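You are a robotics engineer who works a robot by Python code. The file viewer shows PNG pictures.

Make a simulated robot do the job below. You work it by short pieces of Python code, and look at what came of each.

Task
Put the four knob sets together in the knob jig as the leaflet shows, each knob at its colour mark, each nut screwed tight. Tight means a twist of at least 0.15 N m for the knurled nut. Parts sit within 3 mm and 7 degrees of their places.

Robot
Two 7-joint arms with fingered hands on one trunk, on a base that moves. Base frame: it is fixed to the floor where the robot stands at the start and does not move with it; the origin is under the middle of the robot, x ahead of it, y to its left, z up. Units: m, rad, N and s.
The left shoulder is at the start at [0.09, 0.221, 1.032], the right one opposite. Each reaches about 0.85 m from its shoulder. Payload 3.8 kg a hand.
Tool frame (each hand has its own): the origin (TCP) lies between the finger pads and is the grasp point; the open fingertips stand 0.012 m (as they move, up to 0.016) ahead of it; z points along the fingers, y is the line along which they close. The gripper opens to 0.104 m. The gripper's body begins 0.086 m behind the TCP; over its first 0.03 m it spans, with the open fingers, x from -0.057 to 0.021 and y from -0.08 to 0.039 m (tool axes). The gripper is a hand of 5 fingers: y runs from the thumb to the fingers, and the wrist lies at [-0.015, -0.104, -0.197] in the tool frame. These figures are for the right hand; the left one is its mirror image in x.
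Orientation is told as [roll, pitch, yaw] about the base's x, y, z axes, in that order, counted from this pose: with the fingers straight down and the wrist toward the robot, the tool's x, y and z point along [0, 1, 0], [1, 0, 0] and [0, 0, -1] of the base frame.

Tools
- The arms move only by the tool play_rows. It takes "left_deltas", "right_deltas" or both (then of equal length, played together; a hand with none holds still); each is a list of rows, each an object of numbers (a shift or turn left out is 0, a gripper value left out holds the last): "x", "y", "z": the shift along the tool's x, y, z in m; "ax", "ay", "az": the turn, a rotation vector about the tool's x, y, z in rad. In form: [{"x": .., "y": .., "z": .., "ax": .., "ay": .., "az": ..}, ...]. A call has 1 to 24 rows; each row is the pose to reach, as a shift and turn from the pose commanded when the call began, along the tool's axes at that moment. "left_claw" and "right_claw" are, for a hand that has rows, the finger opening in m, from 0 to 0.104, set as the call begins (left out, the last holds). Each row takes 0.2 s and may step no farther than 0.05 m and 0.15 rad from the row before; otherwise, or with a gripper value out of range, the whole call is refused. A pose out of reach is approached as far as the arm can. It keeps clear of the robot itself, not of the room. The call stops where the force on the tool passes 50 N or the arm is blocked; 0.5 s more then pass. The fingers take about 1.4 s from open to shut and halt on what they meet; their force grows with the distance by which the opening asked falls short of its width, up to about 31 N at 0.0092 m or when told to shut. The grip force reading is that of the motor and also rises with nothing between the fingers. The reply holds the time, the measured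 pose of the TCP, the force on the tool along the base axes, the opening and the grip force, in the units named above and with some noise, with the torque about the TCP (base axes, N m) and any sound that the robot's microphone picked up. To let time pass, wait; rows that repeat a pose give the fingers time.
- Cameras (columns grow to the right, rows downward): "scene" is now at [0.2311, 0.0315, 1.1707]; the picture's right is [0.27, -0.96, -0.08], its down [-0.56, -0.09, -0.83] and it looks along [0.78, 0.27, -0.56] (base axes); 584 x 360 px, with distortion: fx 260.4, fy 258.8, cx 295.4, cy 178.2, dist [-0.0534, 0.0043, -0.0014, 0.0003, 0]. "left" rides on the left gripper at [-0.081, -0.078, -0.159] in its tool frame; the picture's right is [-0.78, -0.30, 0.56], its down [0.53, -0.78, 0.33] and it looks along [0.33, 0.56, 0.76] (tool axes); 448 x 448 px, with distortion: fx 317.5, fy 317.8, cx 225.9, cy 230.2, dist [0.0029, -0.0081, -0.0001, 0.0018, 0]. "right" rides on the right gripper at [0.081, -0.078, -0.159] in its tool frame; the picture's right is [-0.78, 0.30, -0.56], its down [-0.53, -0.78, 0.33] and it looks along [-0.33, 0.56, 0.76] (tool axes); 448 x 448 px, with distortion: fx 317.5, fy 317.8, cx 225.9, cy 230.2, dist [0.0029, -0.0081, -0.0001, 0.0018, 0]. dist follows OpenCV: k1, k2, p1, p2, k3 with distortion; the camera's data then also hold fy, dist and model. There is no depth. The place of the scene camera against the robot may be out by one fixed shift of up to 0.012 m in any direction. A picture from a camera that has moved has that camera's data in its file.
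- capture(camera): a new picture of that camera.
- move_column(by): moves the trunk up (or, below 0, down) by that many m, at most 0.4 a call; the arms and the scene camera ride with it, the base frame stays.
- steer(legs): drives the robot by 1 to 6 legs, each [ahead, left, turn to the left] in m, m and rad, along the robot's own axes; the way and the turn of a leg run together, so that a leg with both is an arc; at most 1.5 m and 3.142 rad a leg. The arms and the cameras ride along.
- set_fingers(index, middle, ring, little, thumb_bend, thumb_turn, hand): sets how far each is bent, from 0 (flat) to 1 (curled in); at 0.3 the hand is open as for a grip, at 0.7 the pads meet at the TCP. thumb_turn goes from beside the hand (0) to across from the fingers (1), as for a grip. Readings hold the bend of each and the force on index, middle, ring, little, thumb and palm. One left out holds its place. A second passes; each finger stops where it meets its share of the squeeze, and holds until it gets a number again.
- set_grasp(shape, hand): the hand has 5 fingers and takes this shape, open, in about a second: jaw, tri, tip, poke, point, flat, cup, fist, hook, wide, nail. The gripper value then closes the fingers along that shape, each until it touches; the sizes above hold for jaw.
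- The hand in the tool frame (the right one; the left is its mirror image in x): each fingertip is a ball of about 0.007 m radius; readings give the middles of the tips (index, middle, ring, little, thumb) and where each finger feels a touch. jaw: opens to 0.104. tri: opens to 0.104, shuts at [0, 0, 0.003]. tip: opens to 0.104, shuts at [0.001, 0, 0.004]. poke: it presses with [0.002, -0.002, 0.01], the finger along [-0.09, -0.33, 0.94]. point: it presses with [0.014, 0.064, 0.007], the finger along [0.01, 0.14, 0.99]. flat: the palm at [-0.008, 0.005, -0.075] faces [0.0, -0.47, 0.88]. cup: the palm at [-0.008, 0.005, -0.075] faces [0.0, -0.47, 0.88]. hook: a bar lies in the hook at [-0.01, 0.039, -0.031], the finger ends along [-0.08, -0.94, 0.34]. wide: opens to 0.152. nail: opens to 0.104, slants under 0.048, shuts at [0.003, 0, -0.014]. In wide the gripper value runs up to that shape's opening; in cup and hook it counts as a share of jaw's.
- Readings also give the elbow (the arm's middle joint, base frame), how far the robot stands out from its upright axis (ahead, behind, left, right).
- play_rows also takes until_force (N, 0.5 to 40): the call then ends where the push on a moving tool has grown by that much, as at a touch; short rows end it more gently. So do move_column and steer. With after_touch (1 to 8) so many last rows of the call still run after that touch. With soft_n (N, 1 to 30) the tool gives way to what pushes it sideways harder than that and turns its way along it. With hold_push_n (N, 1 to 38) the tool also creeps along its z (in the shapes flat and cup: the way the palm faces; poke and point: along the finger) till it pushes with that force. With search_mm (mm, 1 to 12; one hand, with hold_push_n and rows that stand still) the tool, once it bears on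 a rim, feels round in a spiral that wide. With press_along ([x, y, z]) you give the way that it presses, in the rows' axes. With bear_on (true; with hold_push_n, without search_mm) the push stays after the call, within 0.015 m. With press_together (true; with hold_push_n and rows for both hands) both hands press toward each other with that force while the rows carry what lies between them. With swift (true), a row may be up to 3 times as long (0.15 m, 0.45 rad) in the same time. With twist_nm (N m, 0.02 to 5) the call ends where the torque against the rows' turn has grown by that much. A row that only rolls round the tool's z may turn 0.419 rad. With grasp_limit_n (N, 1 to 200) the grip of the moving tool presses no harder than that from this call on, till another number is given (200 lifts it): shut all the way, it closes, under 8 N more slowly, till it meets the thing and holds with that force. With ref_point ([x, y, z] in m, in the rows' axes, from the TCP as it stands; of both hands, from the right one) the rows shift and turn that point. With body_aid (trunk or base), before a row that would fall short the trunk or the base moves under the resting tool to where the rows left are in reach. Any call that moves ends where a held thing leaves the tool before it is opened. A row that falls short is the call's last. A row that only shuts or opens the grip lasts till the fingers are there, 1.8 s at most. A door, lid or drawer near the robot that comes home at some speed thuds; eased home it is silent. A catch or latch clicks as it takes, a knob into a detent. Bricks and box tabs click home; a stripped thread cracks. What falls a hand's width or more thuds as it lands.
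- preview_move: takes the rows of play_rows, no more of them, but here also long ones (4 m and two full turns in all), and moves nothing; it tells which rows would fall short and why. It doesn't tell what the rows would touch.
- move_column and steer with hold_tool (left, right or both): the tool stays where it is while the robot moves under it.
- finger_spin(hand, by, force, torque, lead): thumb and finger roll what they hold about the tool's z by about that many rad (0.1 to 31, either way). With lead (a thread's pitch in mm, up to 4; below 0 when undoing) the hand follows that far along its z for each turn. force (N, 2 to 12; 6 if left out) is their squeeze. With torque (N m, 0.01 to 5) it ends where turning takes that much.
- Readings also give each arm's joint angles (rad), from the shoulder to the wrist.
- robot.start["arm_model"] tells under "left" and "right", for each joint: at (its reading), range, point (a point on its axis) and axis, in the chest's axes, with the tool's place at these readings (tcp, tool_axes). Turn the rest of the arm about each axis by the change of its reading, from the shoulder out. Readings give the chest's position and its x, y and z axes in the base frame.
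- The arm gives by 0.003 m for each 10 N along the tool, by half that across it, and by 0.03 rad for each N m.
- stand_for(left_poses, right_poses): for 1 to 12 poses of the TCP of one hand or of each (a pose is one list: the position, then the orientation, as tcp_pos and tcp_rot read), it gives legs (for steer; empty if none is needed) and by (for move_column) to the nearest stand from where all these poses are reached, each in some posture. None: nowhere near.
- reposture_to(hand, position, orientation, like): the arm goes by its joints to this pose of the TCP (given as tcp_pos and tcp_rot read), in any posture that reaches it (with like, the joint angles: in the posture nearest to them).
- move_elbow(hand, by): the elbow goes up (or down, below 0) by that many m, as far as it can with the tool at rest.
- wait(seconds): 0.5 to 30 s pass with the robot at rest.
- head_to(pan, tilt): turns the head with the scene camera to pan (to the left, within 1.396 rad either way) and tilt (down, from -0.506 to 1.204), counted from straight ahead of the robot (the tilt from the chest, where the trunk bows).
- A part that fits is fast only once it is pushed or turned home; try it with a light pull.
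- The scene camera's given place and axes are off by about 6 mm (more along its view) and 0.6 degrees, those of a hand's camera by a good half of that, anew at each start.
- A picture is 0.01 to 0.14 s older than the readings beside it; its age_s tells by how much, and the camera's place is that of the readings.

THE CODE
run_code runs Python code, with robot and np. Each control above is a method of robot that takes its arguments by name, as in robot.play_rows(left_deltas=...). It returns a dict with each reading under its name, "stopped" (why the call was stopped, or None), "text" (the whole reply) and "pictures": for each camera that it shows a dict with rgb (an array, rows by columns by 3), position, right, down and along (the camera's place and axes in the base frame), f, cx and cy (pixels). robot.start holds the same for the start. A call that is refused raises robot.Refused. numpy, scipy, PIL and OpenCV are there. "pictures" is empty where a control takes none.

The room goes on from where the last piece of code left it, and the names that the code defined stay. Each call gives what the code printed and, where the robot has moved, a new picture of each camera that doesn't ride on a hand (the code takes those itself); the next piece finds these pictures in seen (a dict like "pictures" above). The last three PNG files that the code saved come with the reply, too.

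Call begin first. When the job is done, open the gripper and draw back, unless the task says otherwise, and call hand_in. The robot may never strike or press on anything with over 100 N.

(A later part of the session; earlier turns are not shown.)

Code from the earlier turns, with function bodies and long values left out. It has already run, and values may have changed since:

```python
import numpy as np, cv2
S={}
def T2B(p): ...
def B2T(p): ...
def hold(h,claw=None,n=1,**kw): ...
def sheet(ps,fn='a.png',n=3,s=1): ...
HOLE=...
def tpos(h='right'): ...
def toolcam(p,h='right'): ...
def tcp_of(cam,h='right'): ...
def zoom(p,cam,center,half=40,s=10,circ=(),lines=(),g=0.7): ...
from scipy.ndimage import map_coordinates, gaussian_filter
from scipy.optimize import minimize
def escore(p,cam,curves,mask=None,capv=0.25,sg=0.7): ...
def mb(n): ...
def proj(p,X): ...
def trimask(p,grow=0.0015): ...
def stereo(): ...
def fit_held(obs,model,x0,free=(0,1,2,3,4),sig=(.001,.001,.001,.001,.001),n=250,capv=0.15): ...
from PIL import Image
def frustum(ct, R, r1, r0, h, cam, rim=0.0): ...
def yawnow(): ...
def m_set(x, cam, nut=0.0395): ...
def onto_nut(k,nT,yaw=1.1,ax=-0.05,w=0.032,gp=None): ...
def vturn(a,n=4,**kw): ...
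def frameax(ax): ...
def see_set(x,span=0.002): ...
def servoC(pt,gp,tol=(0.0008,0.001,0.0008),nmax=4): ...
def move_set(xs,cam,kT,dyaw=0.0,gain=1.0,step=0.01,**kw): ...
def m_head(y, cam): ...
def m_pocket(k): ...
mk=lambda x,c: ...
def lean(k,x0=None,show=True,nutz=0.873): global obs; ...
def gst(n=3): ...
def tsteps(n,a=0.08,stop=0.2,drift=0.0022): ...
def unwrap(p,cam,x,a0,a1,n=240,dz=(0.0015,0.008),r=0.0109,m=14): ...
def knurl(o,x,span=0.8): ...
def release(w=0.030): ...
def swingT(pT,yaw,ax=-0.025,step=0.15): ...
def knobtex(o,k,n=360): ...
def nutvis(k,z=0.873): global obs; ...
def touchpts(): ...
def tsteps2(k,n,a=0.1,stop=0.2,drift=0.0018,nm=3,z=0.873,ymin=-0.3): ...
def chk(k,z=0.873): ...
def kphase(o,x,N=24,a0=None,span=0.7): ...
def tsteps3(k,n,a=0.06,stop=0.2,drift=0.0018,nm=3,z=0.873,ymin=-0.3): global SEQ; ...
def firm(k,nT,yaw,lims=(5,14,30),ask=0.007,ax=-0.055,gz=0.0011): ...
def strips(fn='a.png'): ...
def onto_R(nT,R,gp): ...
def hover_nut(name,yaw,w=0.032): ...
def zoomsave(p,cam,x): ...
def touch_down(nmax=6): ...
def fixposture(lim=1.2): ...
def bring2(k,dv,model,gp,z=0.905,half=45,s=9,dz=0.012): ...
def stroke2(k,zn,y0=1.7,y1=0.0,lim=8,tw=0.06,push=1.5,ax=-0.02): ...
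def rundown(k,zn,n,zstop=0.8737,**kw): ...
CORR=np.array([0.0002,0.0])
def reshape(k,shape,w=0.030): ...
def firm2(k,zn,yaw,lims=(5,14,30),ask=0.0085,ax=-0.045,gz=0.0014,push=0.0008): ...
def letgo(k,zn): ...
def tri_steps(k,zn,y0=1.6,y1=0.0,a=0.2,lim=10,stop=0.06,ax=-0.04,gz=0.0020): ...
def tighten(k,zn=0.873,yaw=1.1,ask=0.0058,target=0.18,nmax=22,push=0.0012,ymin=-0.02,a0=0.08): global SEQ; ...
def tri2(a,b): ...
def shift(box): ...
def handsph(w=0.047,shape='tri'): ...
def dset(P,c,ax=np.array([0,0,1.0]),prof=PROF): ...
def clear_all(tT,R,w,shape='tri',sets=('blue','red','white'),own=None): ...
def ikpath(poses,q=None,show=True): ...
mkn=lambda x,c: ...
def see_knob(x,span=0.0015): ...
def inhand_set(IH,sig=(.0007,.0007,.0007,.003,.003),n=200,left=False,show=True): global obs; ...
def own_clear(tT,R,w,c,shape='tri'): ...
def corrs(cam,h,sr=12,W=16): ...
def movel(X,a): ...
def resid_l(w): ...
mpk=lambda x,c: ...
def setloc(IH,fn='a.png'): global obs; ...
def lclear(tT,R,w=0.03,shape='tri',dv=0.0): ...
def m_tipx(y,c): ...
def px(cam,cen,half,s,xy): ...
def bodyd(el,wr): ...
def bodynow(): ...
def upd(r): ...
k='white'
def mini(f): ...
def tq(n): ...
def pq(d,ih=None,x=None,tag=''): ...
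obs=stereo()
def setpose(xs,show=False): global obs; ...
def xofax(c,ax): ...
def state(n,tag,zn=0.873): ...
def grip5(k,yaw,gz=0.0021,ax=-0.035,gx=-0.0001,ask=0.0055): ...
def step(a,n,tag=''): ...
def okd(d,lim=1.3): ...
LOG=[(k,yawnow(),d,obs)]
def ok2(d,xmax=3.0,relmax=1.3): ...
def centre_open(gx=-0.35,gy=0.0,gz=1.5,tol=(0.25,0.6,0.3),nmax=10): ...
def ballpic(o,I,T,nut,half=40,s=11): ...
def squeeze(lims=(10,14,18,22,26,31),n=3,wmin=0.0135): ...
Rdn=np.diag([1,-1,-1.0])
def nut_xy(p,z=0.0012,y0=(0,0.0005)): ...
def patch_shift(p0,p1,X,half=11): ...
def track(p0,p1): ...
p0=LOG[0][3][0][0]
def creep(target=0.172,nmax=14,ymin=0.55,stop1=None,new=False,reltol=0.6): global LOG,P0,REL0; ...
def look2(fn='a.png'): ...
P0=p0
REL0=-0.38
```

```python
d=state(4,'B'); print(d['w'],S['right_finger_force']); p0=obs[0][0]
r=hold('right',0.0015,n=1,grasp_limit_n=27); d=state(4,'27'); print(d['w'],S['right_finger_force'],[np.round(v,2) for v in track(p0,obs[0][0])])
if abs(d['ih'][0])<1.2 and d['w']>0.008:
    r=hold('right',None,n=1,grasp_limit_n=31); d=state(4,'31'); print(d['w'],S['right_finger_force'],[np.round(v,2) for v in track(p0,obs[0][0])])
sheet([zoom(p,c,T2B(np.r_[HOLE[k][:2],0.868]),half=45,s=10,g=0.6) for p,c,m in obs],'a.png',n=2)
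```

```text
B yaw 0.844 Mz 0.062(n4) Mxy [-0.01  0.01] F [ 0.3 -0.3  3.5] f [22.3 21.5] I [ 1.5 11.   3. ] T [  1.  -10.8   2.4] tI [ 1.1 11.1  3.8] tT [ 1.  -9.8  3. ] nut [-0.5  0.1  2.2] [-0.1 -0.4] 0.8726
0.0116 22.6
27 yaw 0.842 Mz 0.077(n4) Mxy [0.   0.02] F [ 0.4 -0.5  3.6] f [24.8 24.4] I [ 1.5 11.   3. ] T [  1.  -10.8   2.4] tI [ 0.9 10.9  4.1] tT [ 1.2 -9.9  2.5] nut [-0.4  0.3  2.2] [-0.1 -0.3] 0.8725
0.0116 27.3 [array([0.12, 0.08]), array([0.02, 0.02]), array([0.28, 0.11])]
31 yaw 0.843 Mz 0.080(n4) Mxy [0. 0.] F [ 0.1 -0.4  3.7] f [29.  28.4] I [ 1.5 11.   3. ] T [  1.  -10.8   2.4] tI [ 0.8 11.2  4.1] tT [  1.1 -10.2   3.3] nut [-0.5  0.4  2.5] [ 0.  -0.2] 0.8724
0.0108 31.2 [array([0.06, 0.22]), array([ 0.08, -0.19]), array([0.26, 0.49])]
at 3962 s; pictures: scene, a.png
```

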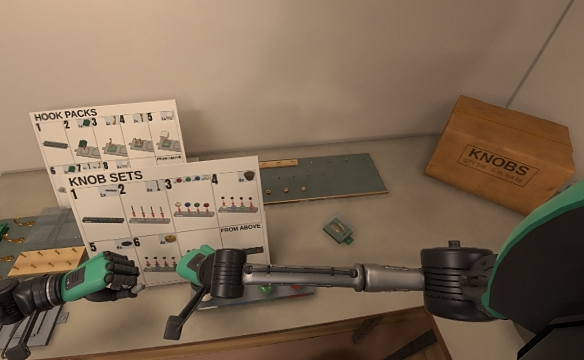

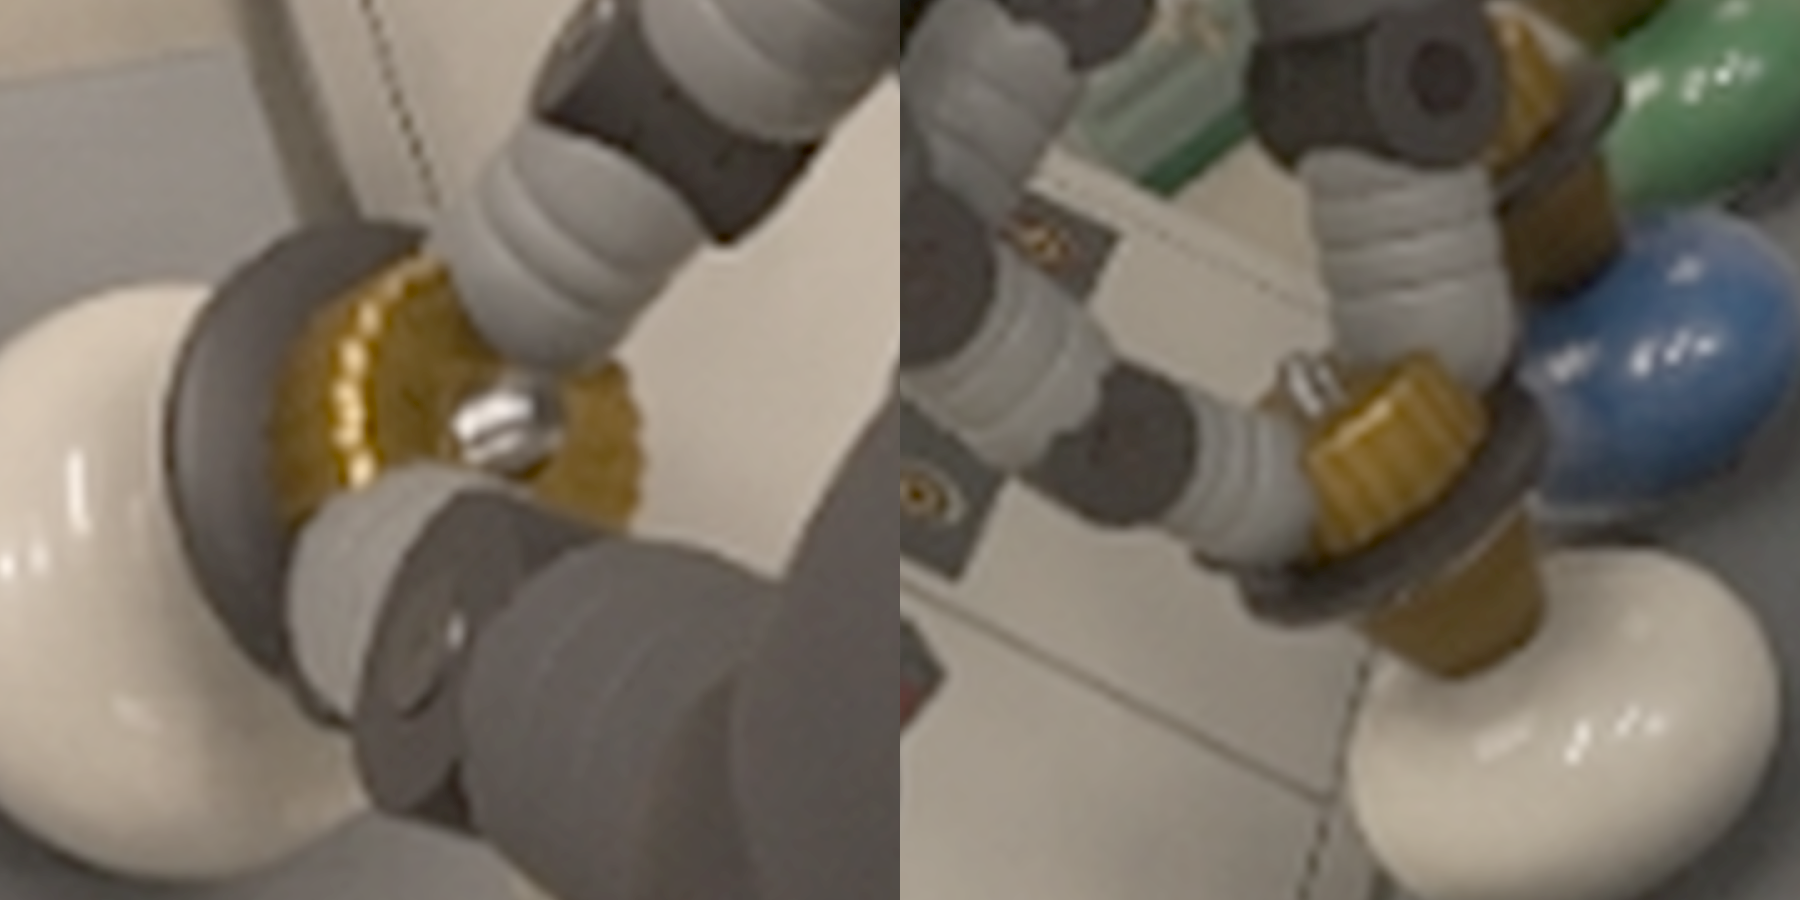

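```python
print(creep(new=True,stop1=0.13,nmax=8,reltol=0.6)); look2()
```

```text
start yaw 0.843 Mz 0.078(n4) Mxy [0.   0.01] F [ 0.1 -0.4  3.6] f [29.  28.4] I [ 1.5 11.   3. ] T [  1.  -10.8   2.4] tI [ 0.8 10.8  3.8] tT [ 0.8 -9.9  2.9] nut [-0.5  0.4  2.5] [ 0.  -0.2] 0.8724
   rel0 0.06
a0.030 yaw 0.814 Mz 0.062 F [-0.3 -0.3  2.9] f [29.2 28.8] nut [0.02 0.14] dI [ 0.01 -0.02] dT [-0.4   0.08] rel 0.22 tz [4.1 3.1] 
a0.030 yaw 0.783 Mz 0.108 F [-0.1 -1.   2.8] f [29.6 29.6] nut [0.16 0.39] dI [0.06 0.02] dT [-0.37  0.17] rel 0.31 tz [4.  2.9] 
a0.020 yaw 0.771 Mz 0.114 F [ 0.  -1.1  3.2] f [30.5 32.6] nut [0.54 0.95] dI [0.07 0.16] dT [0.29 0.56] rel 0.36 tz [3.8 2. ] 
a0.020 yaw 0.741 Mz 0.084 F [ 0.  -0.8  3.2] f [30.8 32. ] nut [0.23 0.73] dI [0.19 0.16] dT [-0.28  0.58] rel 0.27 tz [4.1 2.1] 
a0.030 yaw 0.717 Mz 0.092 F [-0.1 -0.9  3. ] f [30.4 31.8] nut [0.29 0.7 ] dI [0.3 0.1] dT [0.08 0.45] rel 0.10 tz [4.1 2. ] 
a0.020 yaw 0.699 Mz 0.115 F [ 0.2 -1.   3.5] f [29.5 33.3] nut [0.31 0.73] dI [0.25 0.01] dT [0.09 0.15] rel 0.15 tz [3.4 2.9] 
a0.020 yaw 0.675 Mz 0.116 F [-0.  -1.4  3.2] f [28.8 33. ] nut [0.43 0.67] dI [ 0.27 -0.04] dT [0.16 0.04] rel 0.22 tz [2.9 3.1] 
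a0.020 yaw 0.659 Mz 0.102 F [ 0.2 -1.   3.5] f [29.3 32.5] nut [0.38 0.69] dI [ 0.26 -0.03] dT [0.17 0.03] rel 0.17 tz [2.9 3.2] 
('n', np.float64(0.10200000000000001))
at 4008 s; pictures: scene, a.png
```

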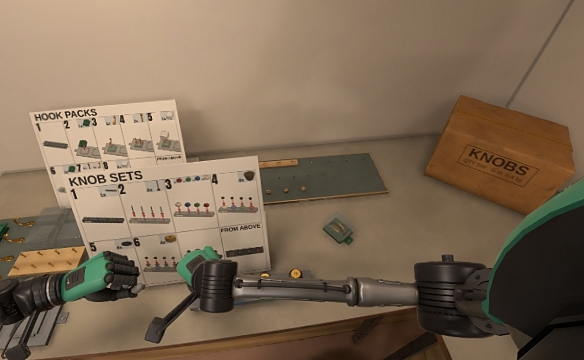

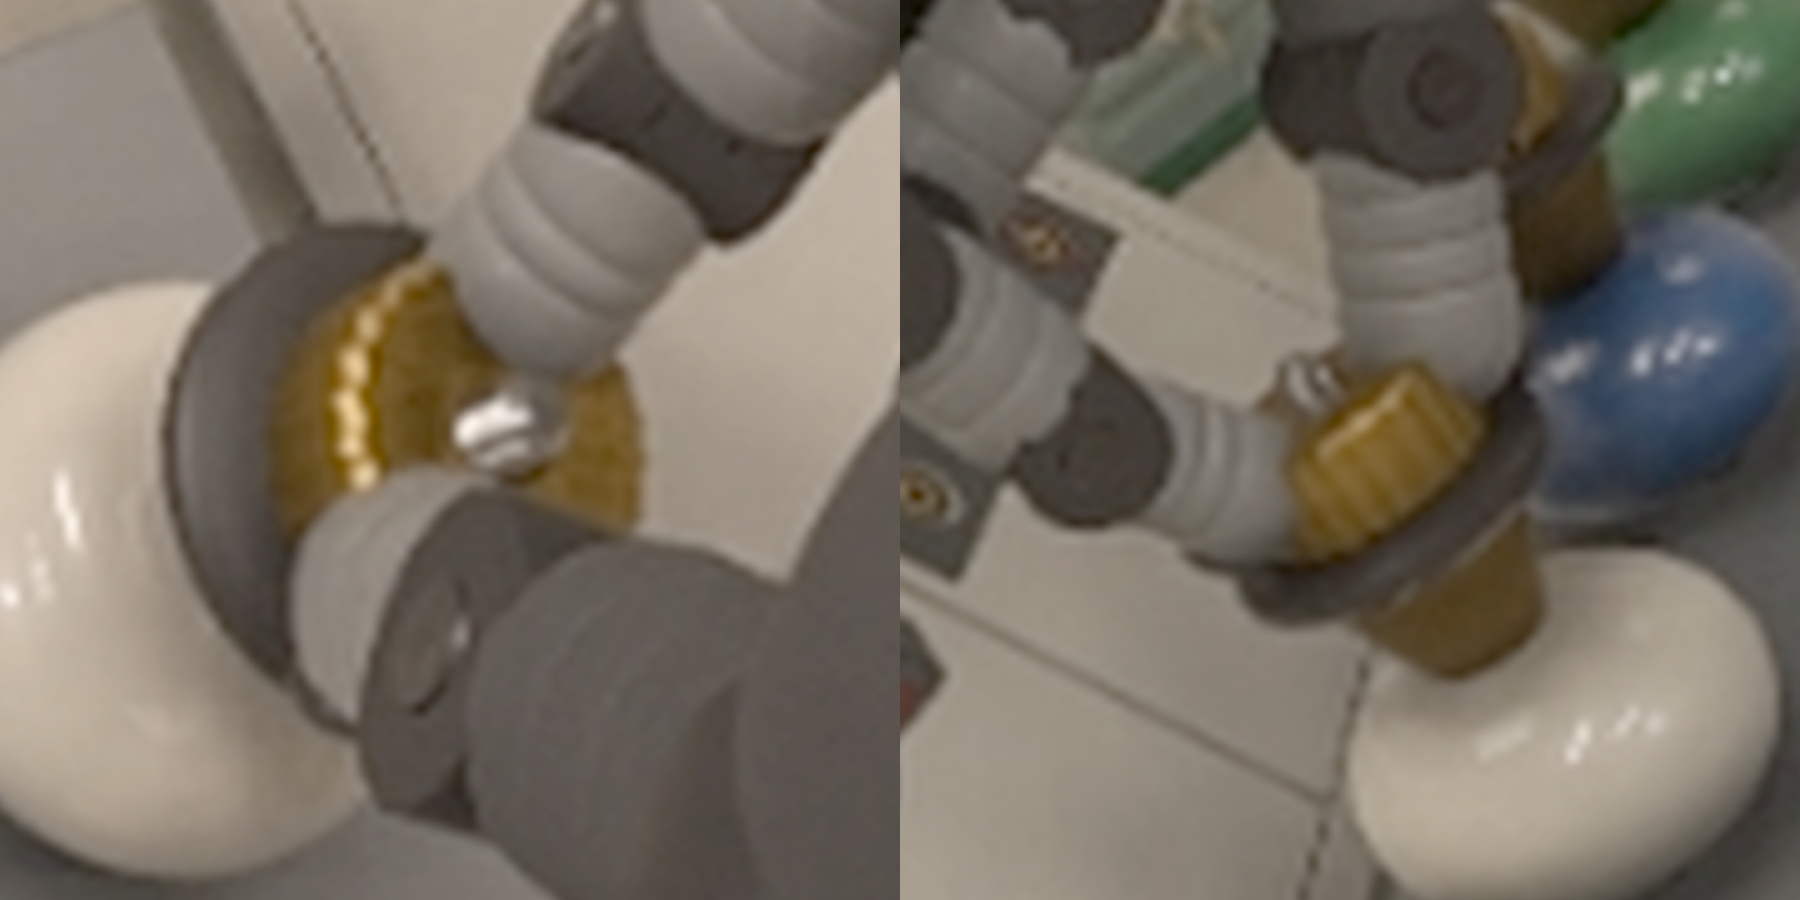

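```python
def knurlstrips(LOG,fn='b.png'):
    rows=[]; ph=[]
    for _,yw,d_,o_ in LOG:
        p=o_[0][0]; n,_s=nut_xy(p,z=0.0024); tc=toolcam(p); g=p['rgb'].astype(float).mean(2)
        A=np.linspace(-1.0,0.75,240); Z=np.linspace(0.0008,0.006,14)
        pts=np.array([[n[0]/1000+0.0109*np.cos(a),n[1]/1000+0.0109*np.sin(a),0.0024+z] for z in Z for a in A]); uv=proj(tc,pts); I=map_coordinates(g,[uv[:,1],uv[:,0]],order=3).reshape(14,240); I=I/gaussian_filter(I,(3,22))-1
        t,R=tcp_of(o_[0][1]); x=B2T(t+R@np.r_[n/1000,0.0024]); A2,I2=unwrap(o_[1][0],o_[1][1],np.r_[x[:2],0.8728],np.pi/2+0.0,np.pi/2+1.4,dz=(0.001,0.007)); I2=I2/gaussian_filter(I2,(3,22))-1
        rows.append(np.hstack([I,np.zeros((14,10)),I2]))
        s=I2.mean(0); z=(s*np.hanning(240)*np.exp(1j*24*A2)).sum(); ph.append((round(yw,3),round(d_['m'],3),round(np.angle(z)/24,3)))
    im=np.clip(128+np.vstack(rows)*700,0,255); Image.fromarray(im.astype(np.uint8)).resize((1470,60*len(rows))).save(fn); print([tuple(map(float,a)) for a in ph])
knurlstrips(LOG)
```

```text
[(0.843, 0.078, -0.024), (0.814, 0.062, -0.048), (0.783, 0.108, -0.063), (0.771, 0.114, -0.084), (0.741, 0.084, -0.094), (0.717, 0.092, -0.11), (0.699, 0.115, -0.108), (0.675, 0.116, -0.125), (0.659, 0.102, 0.121)]
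at 4008 s; pictures: b.png
```

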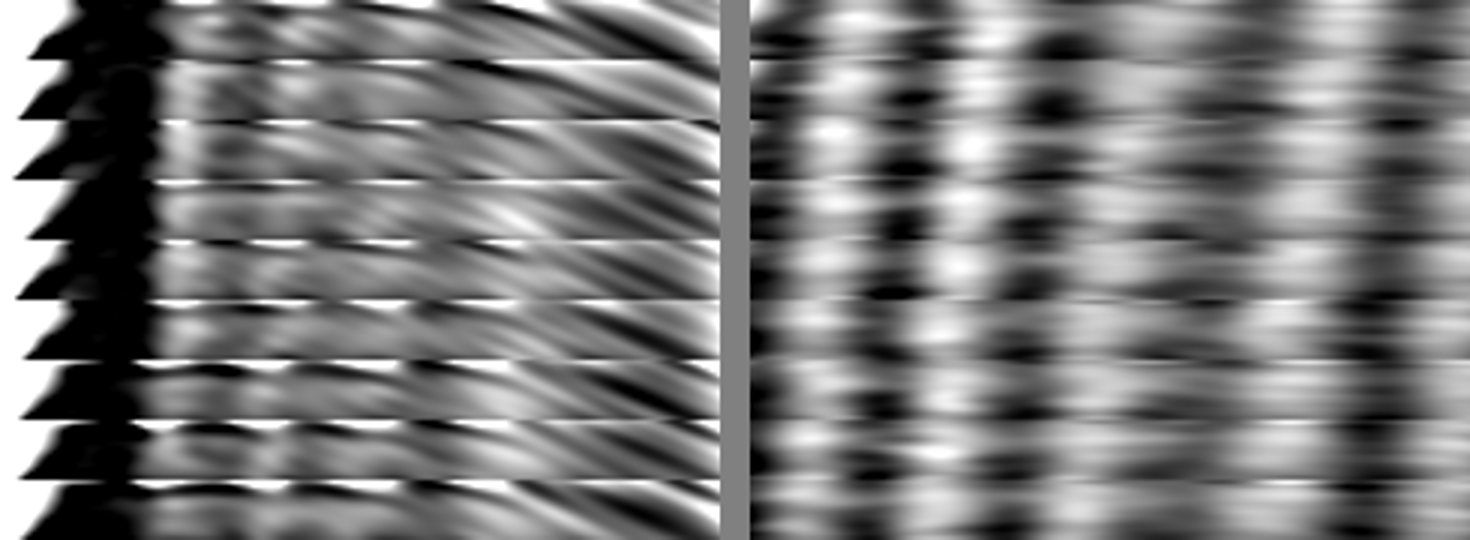

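```python
print(creep(stop1=0.175,nmax=8,reltol=0.6,ymin=0.48)); look2(); knurlstrips(LOG[8:]); print(bodynow())
```

```text
a0.020 yaw 0.641 Mz 0.122 F [ 0.  -0.3  3.6] f [29.9 32.1] nut [0.46 0.65] dI [ 0.27 -0.  ] dT [0.19 0.05] rel 0.23 tz [3.3 3. ] 
a0.020 yaw 0.613 Mz 0.131 F [ 0.4 -0.7  3.7] f [29.6 32.6] nut [0.83 0.43] dI [0.27 0.  ] dT [0.71 0.04] rel 0.34 tz [3.1 3. ] 
a0.020 yaw 0.599 Mz 0.108 F [-0.2 -0.5  3.4] f [30.  32.2] nut [0.44 0.66] dI [0.28 0.03] dT [0.11 0.04] rel 0.25 tz [3.  2.8] 
a0.020 yaw 0.573 Mz 0.113 F [-0.2 -0.5  3.3] f [29.9 32.3] nut [ 1.31 -0.29] dI [ 0.17 -0.05] dT [ 1.26 -0.02] rel 0.60 tz [2.8 3. ] 
a0.020 yaw 0.553 Mz 0.098 F [-0.5 -0.2  3.4] f [28.7 31.7] nut [0.62 0.9 ] dI [ 0.17 -0.09] dT [ 0.22 -0.19] rel 0.42 tz [3.1 3.1] 
a0.020 yaw 0.538 Mz 0.077 F [0.4 0.1 2.9] f [28.8 29.8] nut [0.54 0.94] dI [ 0.19 -0.08] dT [-0.28 -0.16] rel 0.59 tz [3.2 2.4] 
a0.030 yaw 0.511 Mz 0.092 F [ 0.2 -0.6  3.1] f [28.7 30.6] nut [0.31 0.82] dI [ 0.17 -0.1 ] dT [-0.33 -0.2 ] rel 0.39 tz [3.1 3. ] 
a0.020 yaw 0.483 Mz 0.110 F [ 0.1 -0.4  3.4] f [28.2 31.4] nut [0.42 0.92] dI [ 0.14 -0.05] dT [ 0.31 -0.04] rel 0.19 tz [2.8 3.1] 
('n', np.float64(0.11000000000000001))
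[(0.659, 0.102, 0.121), (0.641, 0.122, 0.105), (0.613, 0.131, 0.025), (0.599, 0.108, 0.015), (0.573, 0.113, -0.045), (0.553, 0.098, 0.058), (0.538, 0.077, 0.052), (0.511, 0.092, 0.03), (0.483, 0.11, -0.039)]
0.23007509228269535
at 4056 s; pictures: scene, a.png, b.png
```

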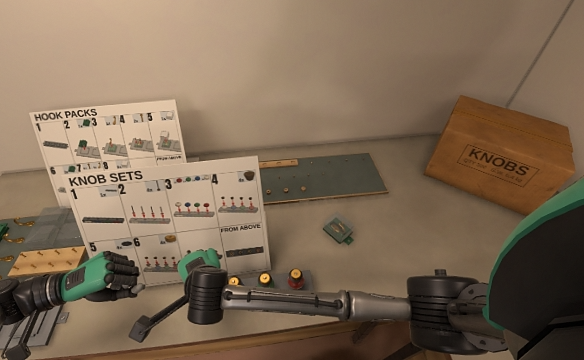

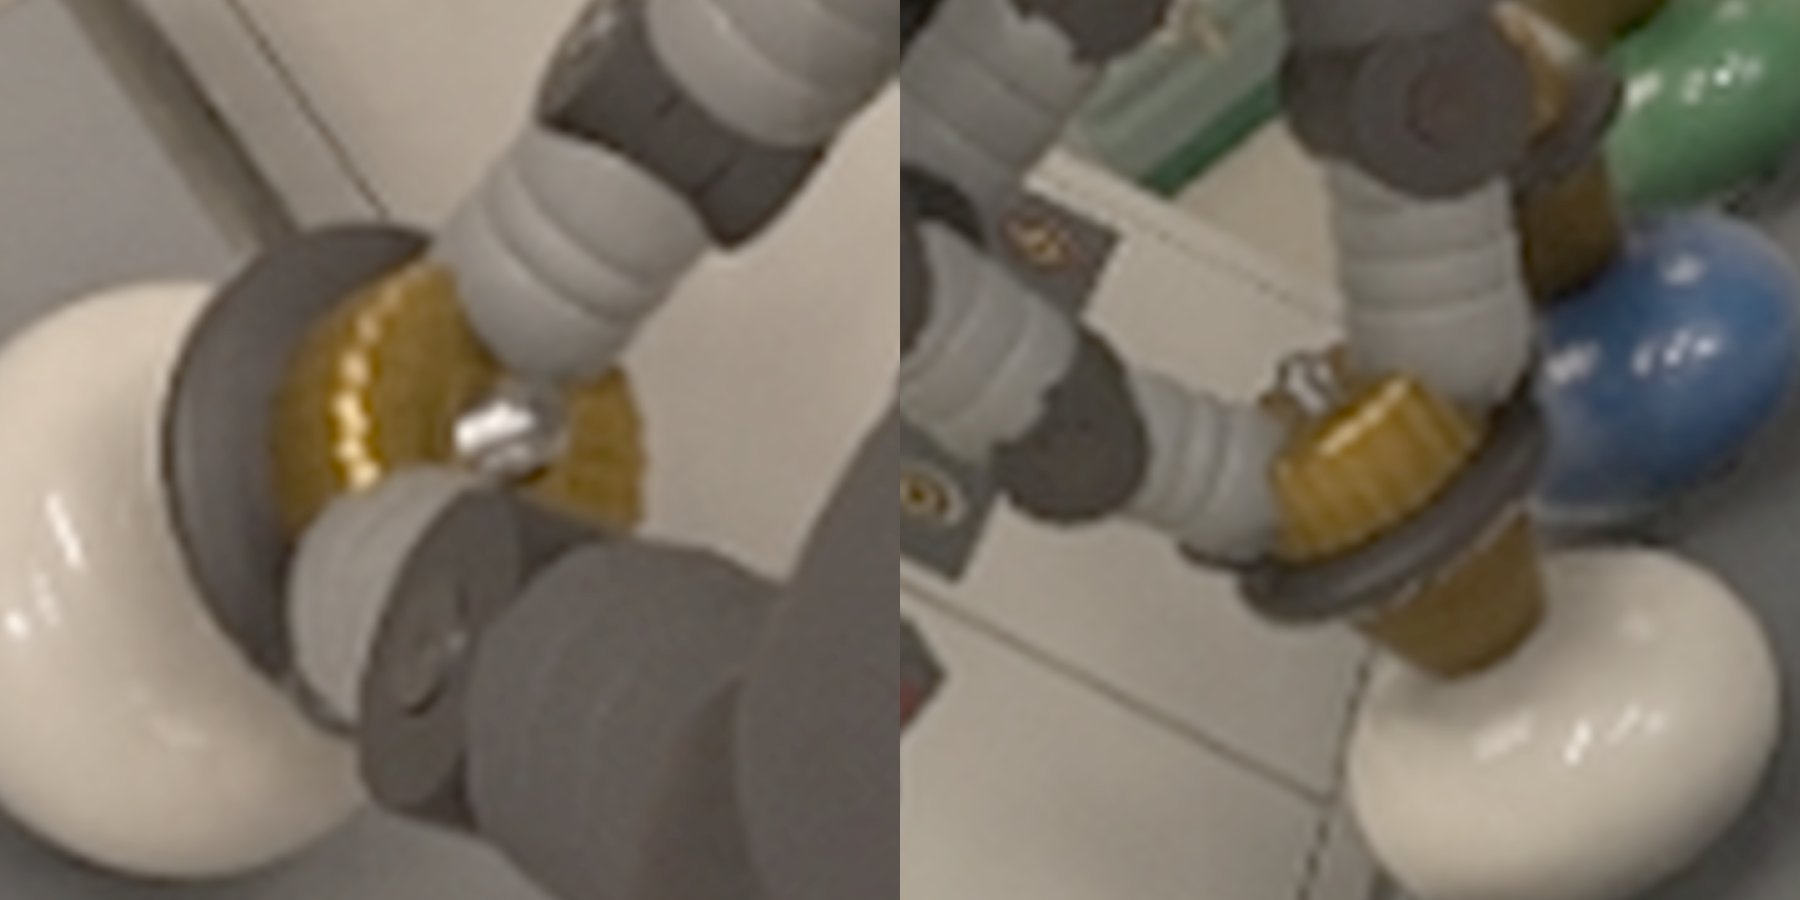

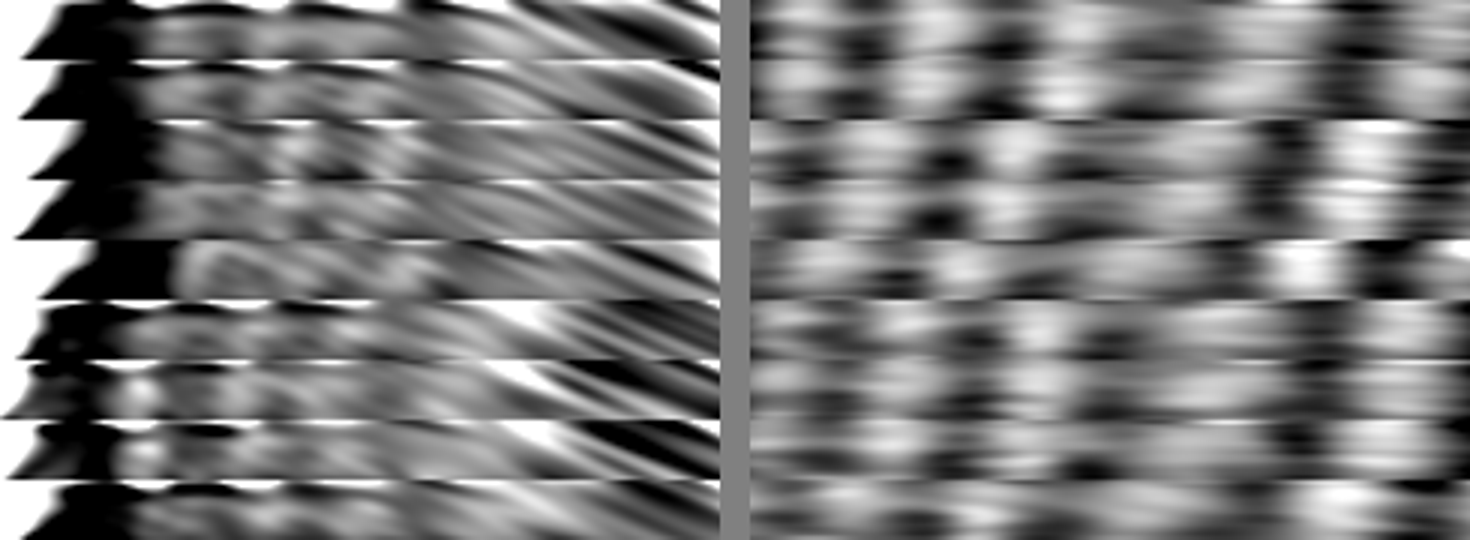

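```python
ims=[]
for j in (0,4,8,12,16):
    p,c,_=LOG[j][3][1]; im=zoom(p,c,T2B(np.r_[HOLE[k][:2],0.842]),half=42,s=6,g=1.0).astype(np.float32); g=np.log(im.mean(2)+6)
    h=gaussian_filter(g,4)-gaussian_filter(g,22); ims.append(np.repeat(np.clip(128+h*2200,0,255).astype(np.uint8)[:,:,None],3,2))
ims.append(zoom(p,c,T2B(np.r_[HOLE[k][:2],0.842]),half=42,s=6))
sheet(ims,'a.png',n=3)
```

```text
at 4056 s; pictures: a.png
```

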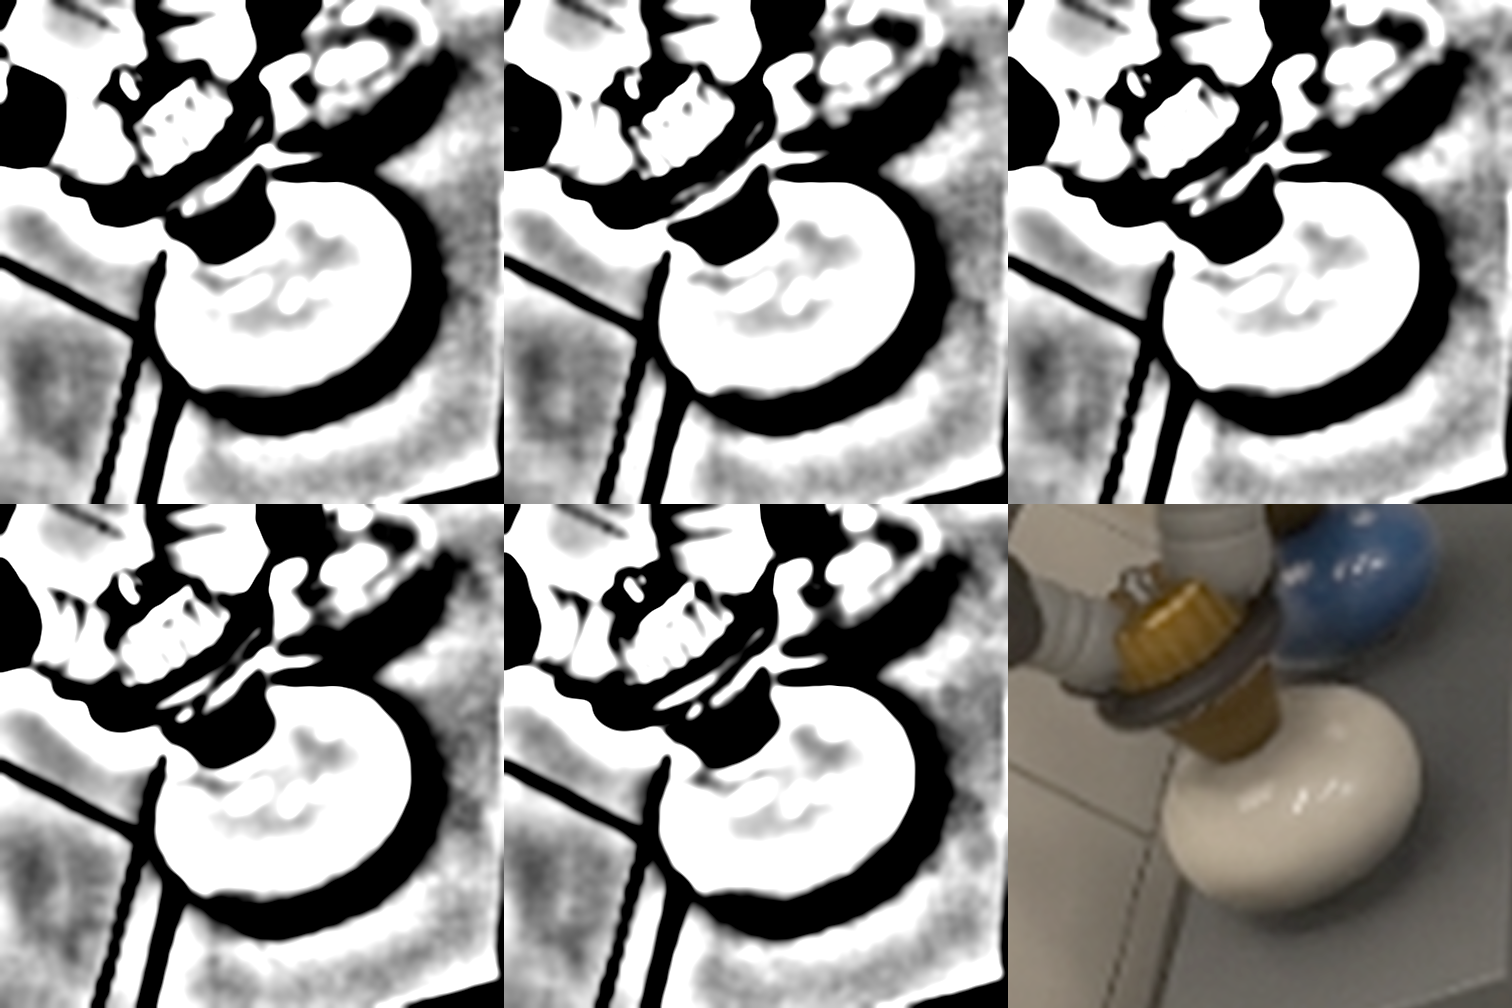

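```python
def leftphase(o,span=(0.25,1.25)):
    p,cam,_=o; d=B2T(cam['position'])-np.r_[HOLE[k][:2],0.873]; ac=np.arctan2(d[1],d[0]); e=np.array([-np.sin(ac),np.cos(ac),0])
    # track the bolt tip (bright, on the axis) and the cone under the washer for the axis' place
    md=lambda y,c: m_set(np.r_[np.r_[HOLE[k][:2],0.834]+e*y[0]*0.35+[0,0,y[1]],-e[1]*y[0]/0.059/12,e[0]*y[0]/0.059/12],c)
    best=max(((escore(p,cam,md([a,b],cam),None,0.2,0.8),a,b) for a in np.arange(-0.002,0.00201,0.0001) for b in (-0.0004,0,0.0004)))
    x=np.r_[HOLE[k][:2],0.873]+e*best[1]+[0,0,best[2]]
    A,I=unwrap(p,cam,x,ac-0.55,ac+0.75,dz=(0.0015,0.007)); I=I/gaussian_filter(I,(3,22))-1; s=I.mean(0); z=(s*np.hanning(240)*np.exp(1j*24*A)).sum()
    return np.angle(z)/24,best[1]*1000,I
rows=[]; out=[]
for _,yw,d_,o_ in LOG:
    ph,off,I=leftphase(o_[1]); rows.append(I); out.append((yw,d_['m'],ph,off))
out=np.array(out); out[:,2]=np.unwrap(out[:,2]*24)/24; print(np.round(np.c_[out[:,0]-out[0,0],out[:,2]-out[0,2],out[:,1],out[:,3]],3))
Image.fromarray(np.clip(128+np.vstack(rows)*700,0,255).astype(np.uint8)).resize((960,45*len(rows))).save('b.png')
sheet([zoom(LOG[j][3][1][0],LOG[j][3][1][1],T2B(np.r_[HOLE[k][:2],0.869]),half=20,s=10,g=0.8) for j in range(1,17,2)],'a.png',n=4)
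```

```text
[[ 0.     0.     0.078 -0.3  ]
 [-0.029 -0.055  0.062 -0.1  ]
 [-0.06  -0.083  0.108 -0.1  ]
 [-0.072 -0.107  0.114 -0.3  ]
 [-0.102 -0.122  0.084 -0.1  ]
 [-0.126 -0.121  0.092 -0.5  ]
 [-0.144 -0.117  0.115 -0.4  ]
 [-0.168 -0.172  0.116  0.   ]
 [-0.184 -0.188  0.102  0.   ]
 [-0.202 -0.199  0.122  0.   ]
 [-0.23  -0.246  0.131  0.   ]
 [-0.244 -0.231  0.108 -0.1  ]
 [-0.27  -0.308  0.113  0.   ]
 [-0.29  -0.266  0.098 -0.1  ]
 [-0.305 -0.278  0.077  0.4  ]
 [-0.332 -0.285  0.092  0.   ]
 [-0.36  -0.35   0.11   0.   ]]
at 4056 s; pictures: b.png, a.png
```

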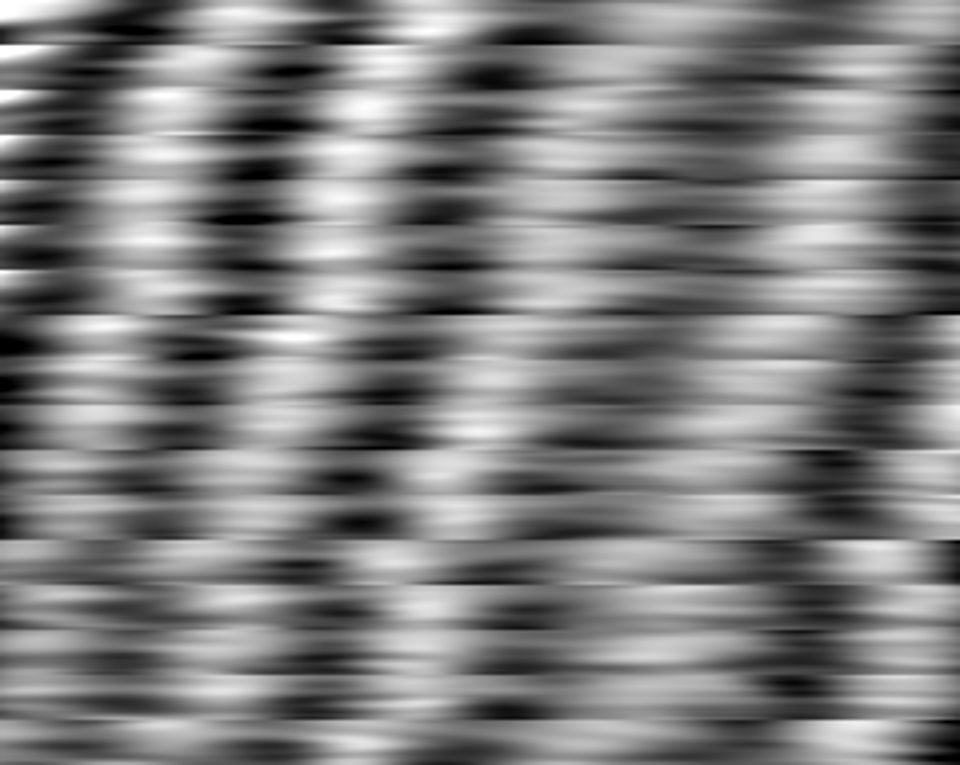

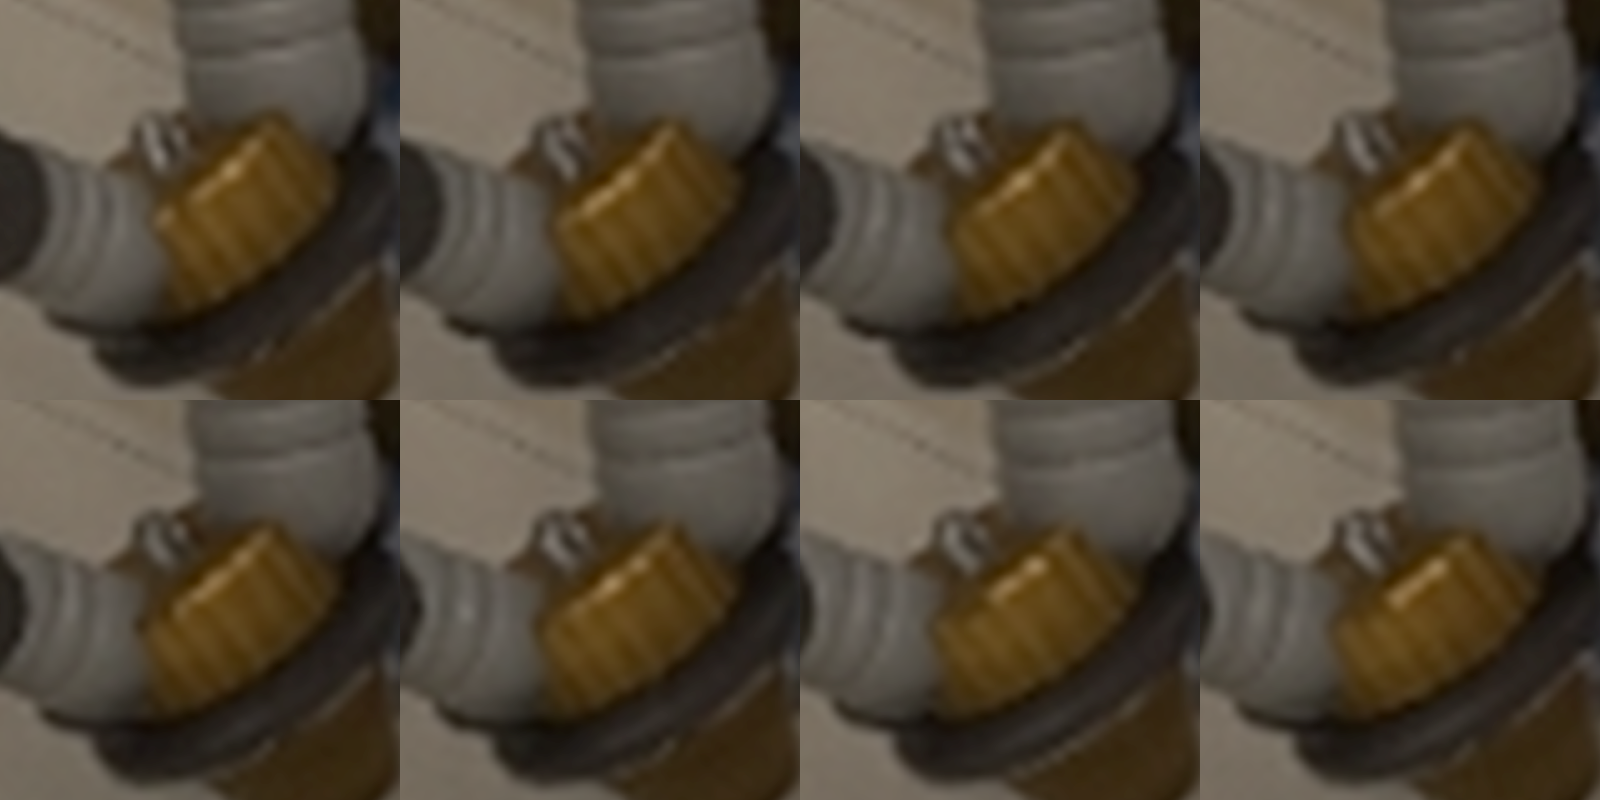

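```python
ph0=leftphase(LOG[-1][3][1])[0]
for i in range(5):
    vturn(-0.03,n=2); d=tq(6); ob_=stereo(); ph=leftphase(ob_[1])[0]; print('yaw %.3f Mz %.3f'%(yawnow(),d['m']),'F',np.round(d['F'],1),'nut angle %.3f'%(((ph-ph0+0.06)%0.2618)-0.06))
    if d['m']<0.02: break
x,ih=letgo(k,0.873); print('nut angle %.3f'%(((leftphase(obs[1])[0]-ph0+0.06)%0.2618)-0.06))
xs,a,nt=setpose(np.r_[HOLE[k][:2],0.834,0,0],True)
```

```text
yaw 0.513 Mz 0.063 F [-0.  -0.4  3.1] nut angle 0.041
yaw 0.542 Mz 0.030 F [ 0.  -0.5  3.1] nut angle 0.052
yaw 0.569 Mz 0.037 F [-0.4 -0.8  3.4] nut angle 0.055
yaw 0.601 Mz 0.025 F [ 0.5 -0.6  3.2] nut angle 0.079
yaw 0.631 Mz 0.008 F [ 0.  -0.9  5.2] nut angle 0.094
yaw 0.632 M [-0.015  0.    -0.04 ] F [ 0.1  0.  -0. ] w 0.0314 f 0.0 0.1 0.0 I [-0.1 22.2  4.4] T [ -0.3 -22.9   3.1] 
    nut in tool [-0.2  0.5  1.5] off [-0.4  0.1] 0.8732 0.135
nut angle 0.063
  axis [-0.021  0.028  0.999] lean 2.0 nut-hole [-0.3  0.5 52.4] in tool [0.1 0.8 1.3] sc 0.125
at 4081 s; pictures: scene, a.png
```

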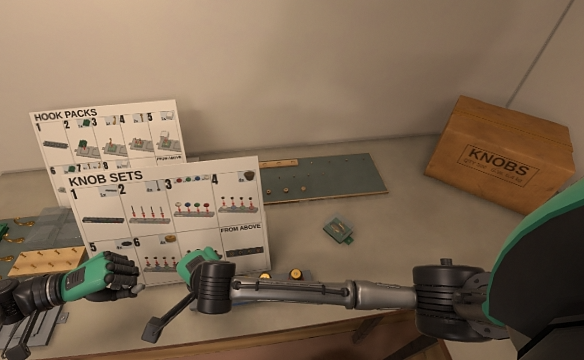

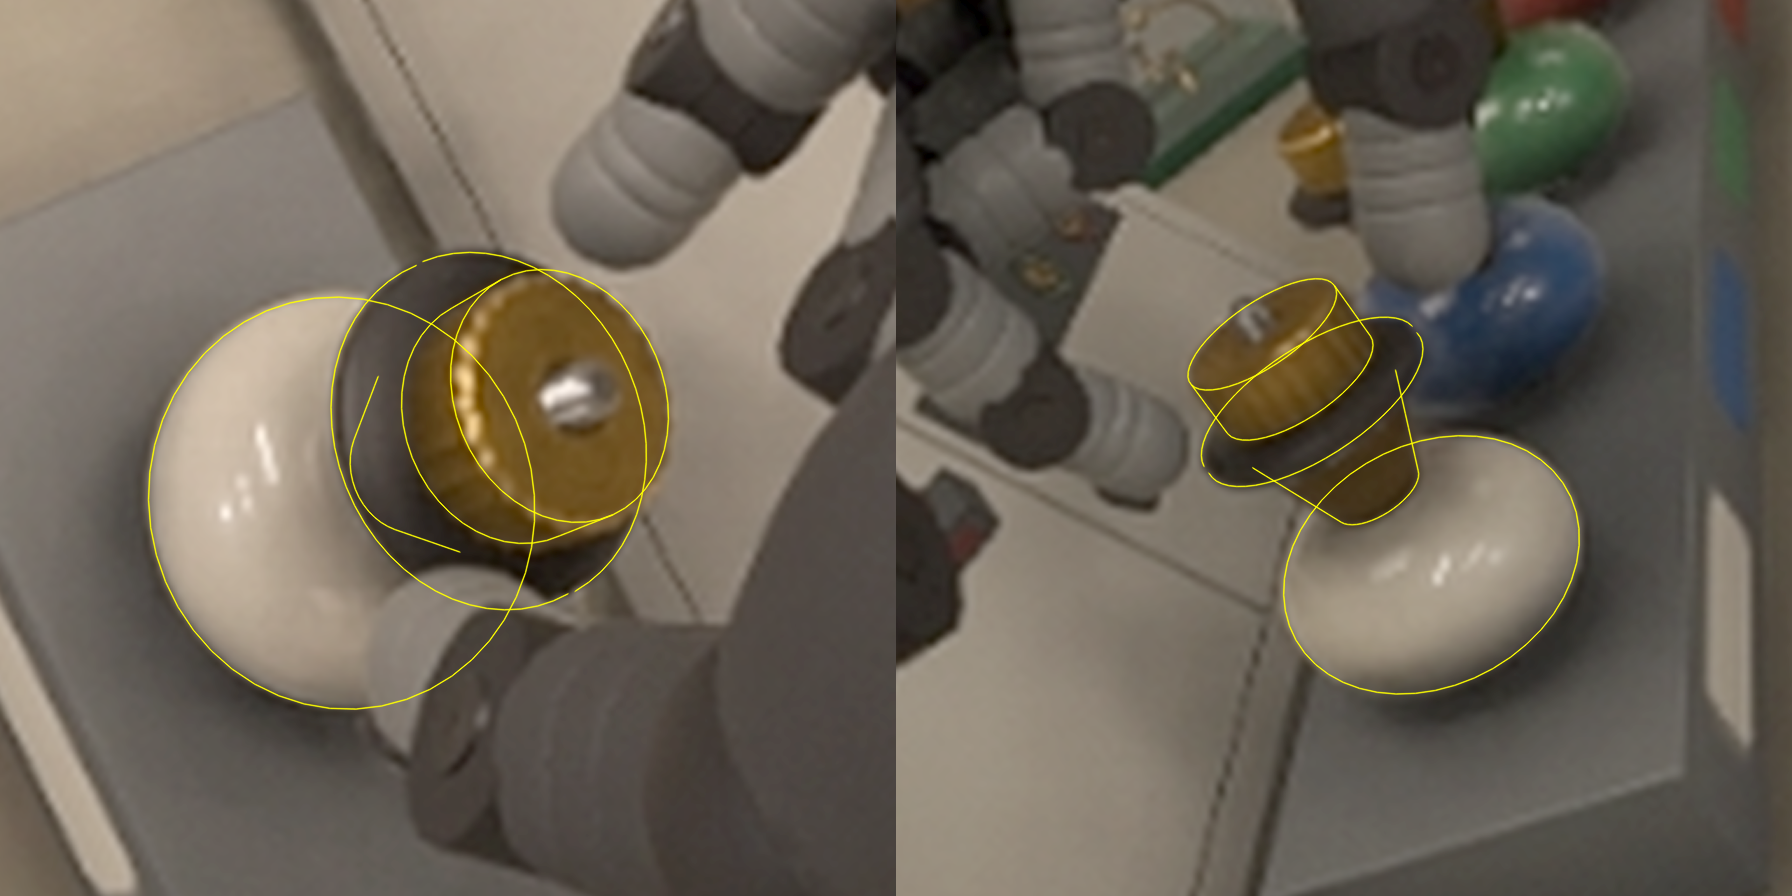

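```python
def regrip(yaw,gx=-0.1,gz=1.7,ax=-0.05,ask=0.0015):
    nT=np.r_[HOLE[k][:2]+CORR,0.873]
    if tpos()[2]<0.885: swingT(np.r_[nT[:2],0.8765],yaw,ax=ax)
    onto_nut(k,nT,yaw=yaw,ax=ax,w=0.030,gp=np.array([gx/1000,-0.0001,gz/1000])); centre_open(gx=gx,gz=gz)
    hold('right',ask,n=3,grasp_limit_n=5); d=state(3,'5N')
    if abs(d['ih'][0]-gx)>0.55: return False,d
    return squeeze((10,14),wmin=0)
ok,d=regrip(1.45); print(ok)
sheet([zoom(p,c,T2B(np.r_[HOLE[k][:2],0.868]),half=45,s=10,g=0.6) for p,c,m in obs],'a.png',n=2)
```

```text
nut - wanted, tool mm [ 0.1 -0.7 -0.4] 2
open: nut in tool [-0.05  0.32  1.58] tries 2
5N yaw 1.446 Mz -0.010(n3) Mxy [-0.01 -0.02] F [ 0.1 -0.2 -0. ] f [4.5 4.9] I [ 1.  15.3  3.8] T [ -0.1 -16.7   3.2] tI [ 1.  11.2  4.2] tT [-0.  -9.7  4.2] nut [0.  1.1 1.8] [0.3 0.6] 0.8726
10N yaw 1.446 Mz -0.007(n3) Mxy [ 0.02 -0.01] F [ 0.1 -0.1  0.2] f [9.1 9.4] I [ 0.1 15.6  3.6] T [  0.9 -13.9   2.8] tI [ 0.9 11.9  4. ] tT [ 0.1 -9.2  3. ] nut [0.2 1.8 1.6] [0.2 1.3] 0.8727
   w 0.017 9.7
14N yaw 1.446 Mz 0.003(n3) Mxy [-0.01  0.02] F [-0.1 -0.2  0.2] f [12.9 13.2] I [ 0.1 15.6  3.6] T [  0.9 -13.9   2.8] tI [ 0.6 11.9  3.9] tT [-0.2 -9.   3.2] nut [0.1 1.6 1.7] [0.3 1.2] 0.8727
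   w 0.0164 14.2
True
at 4100 s; pictures: scene, a.png
```

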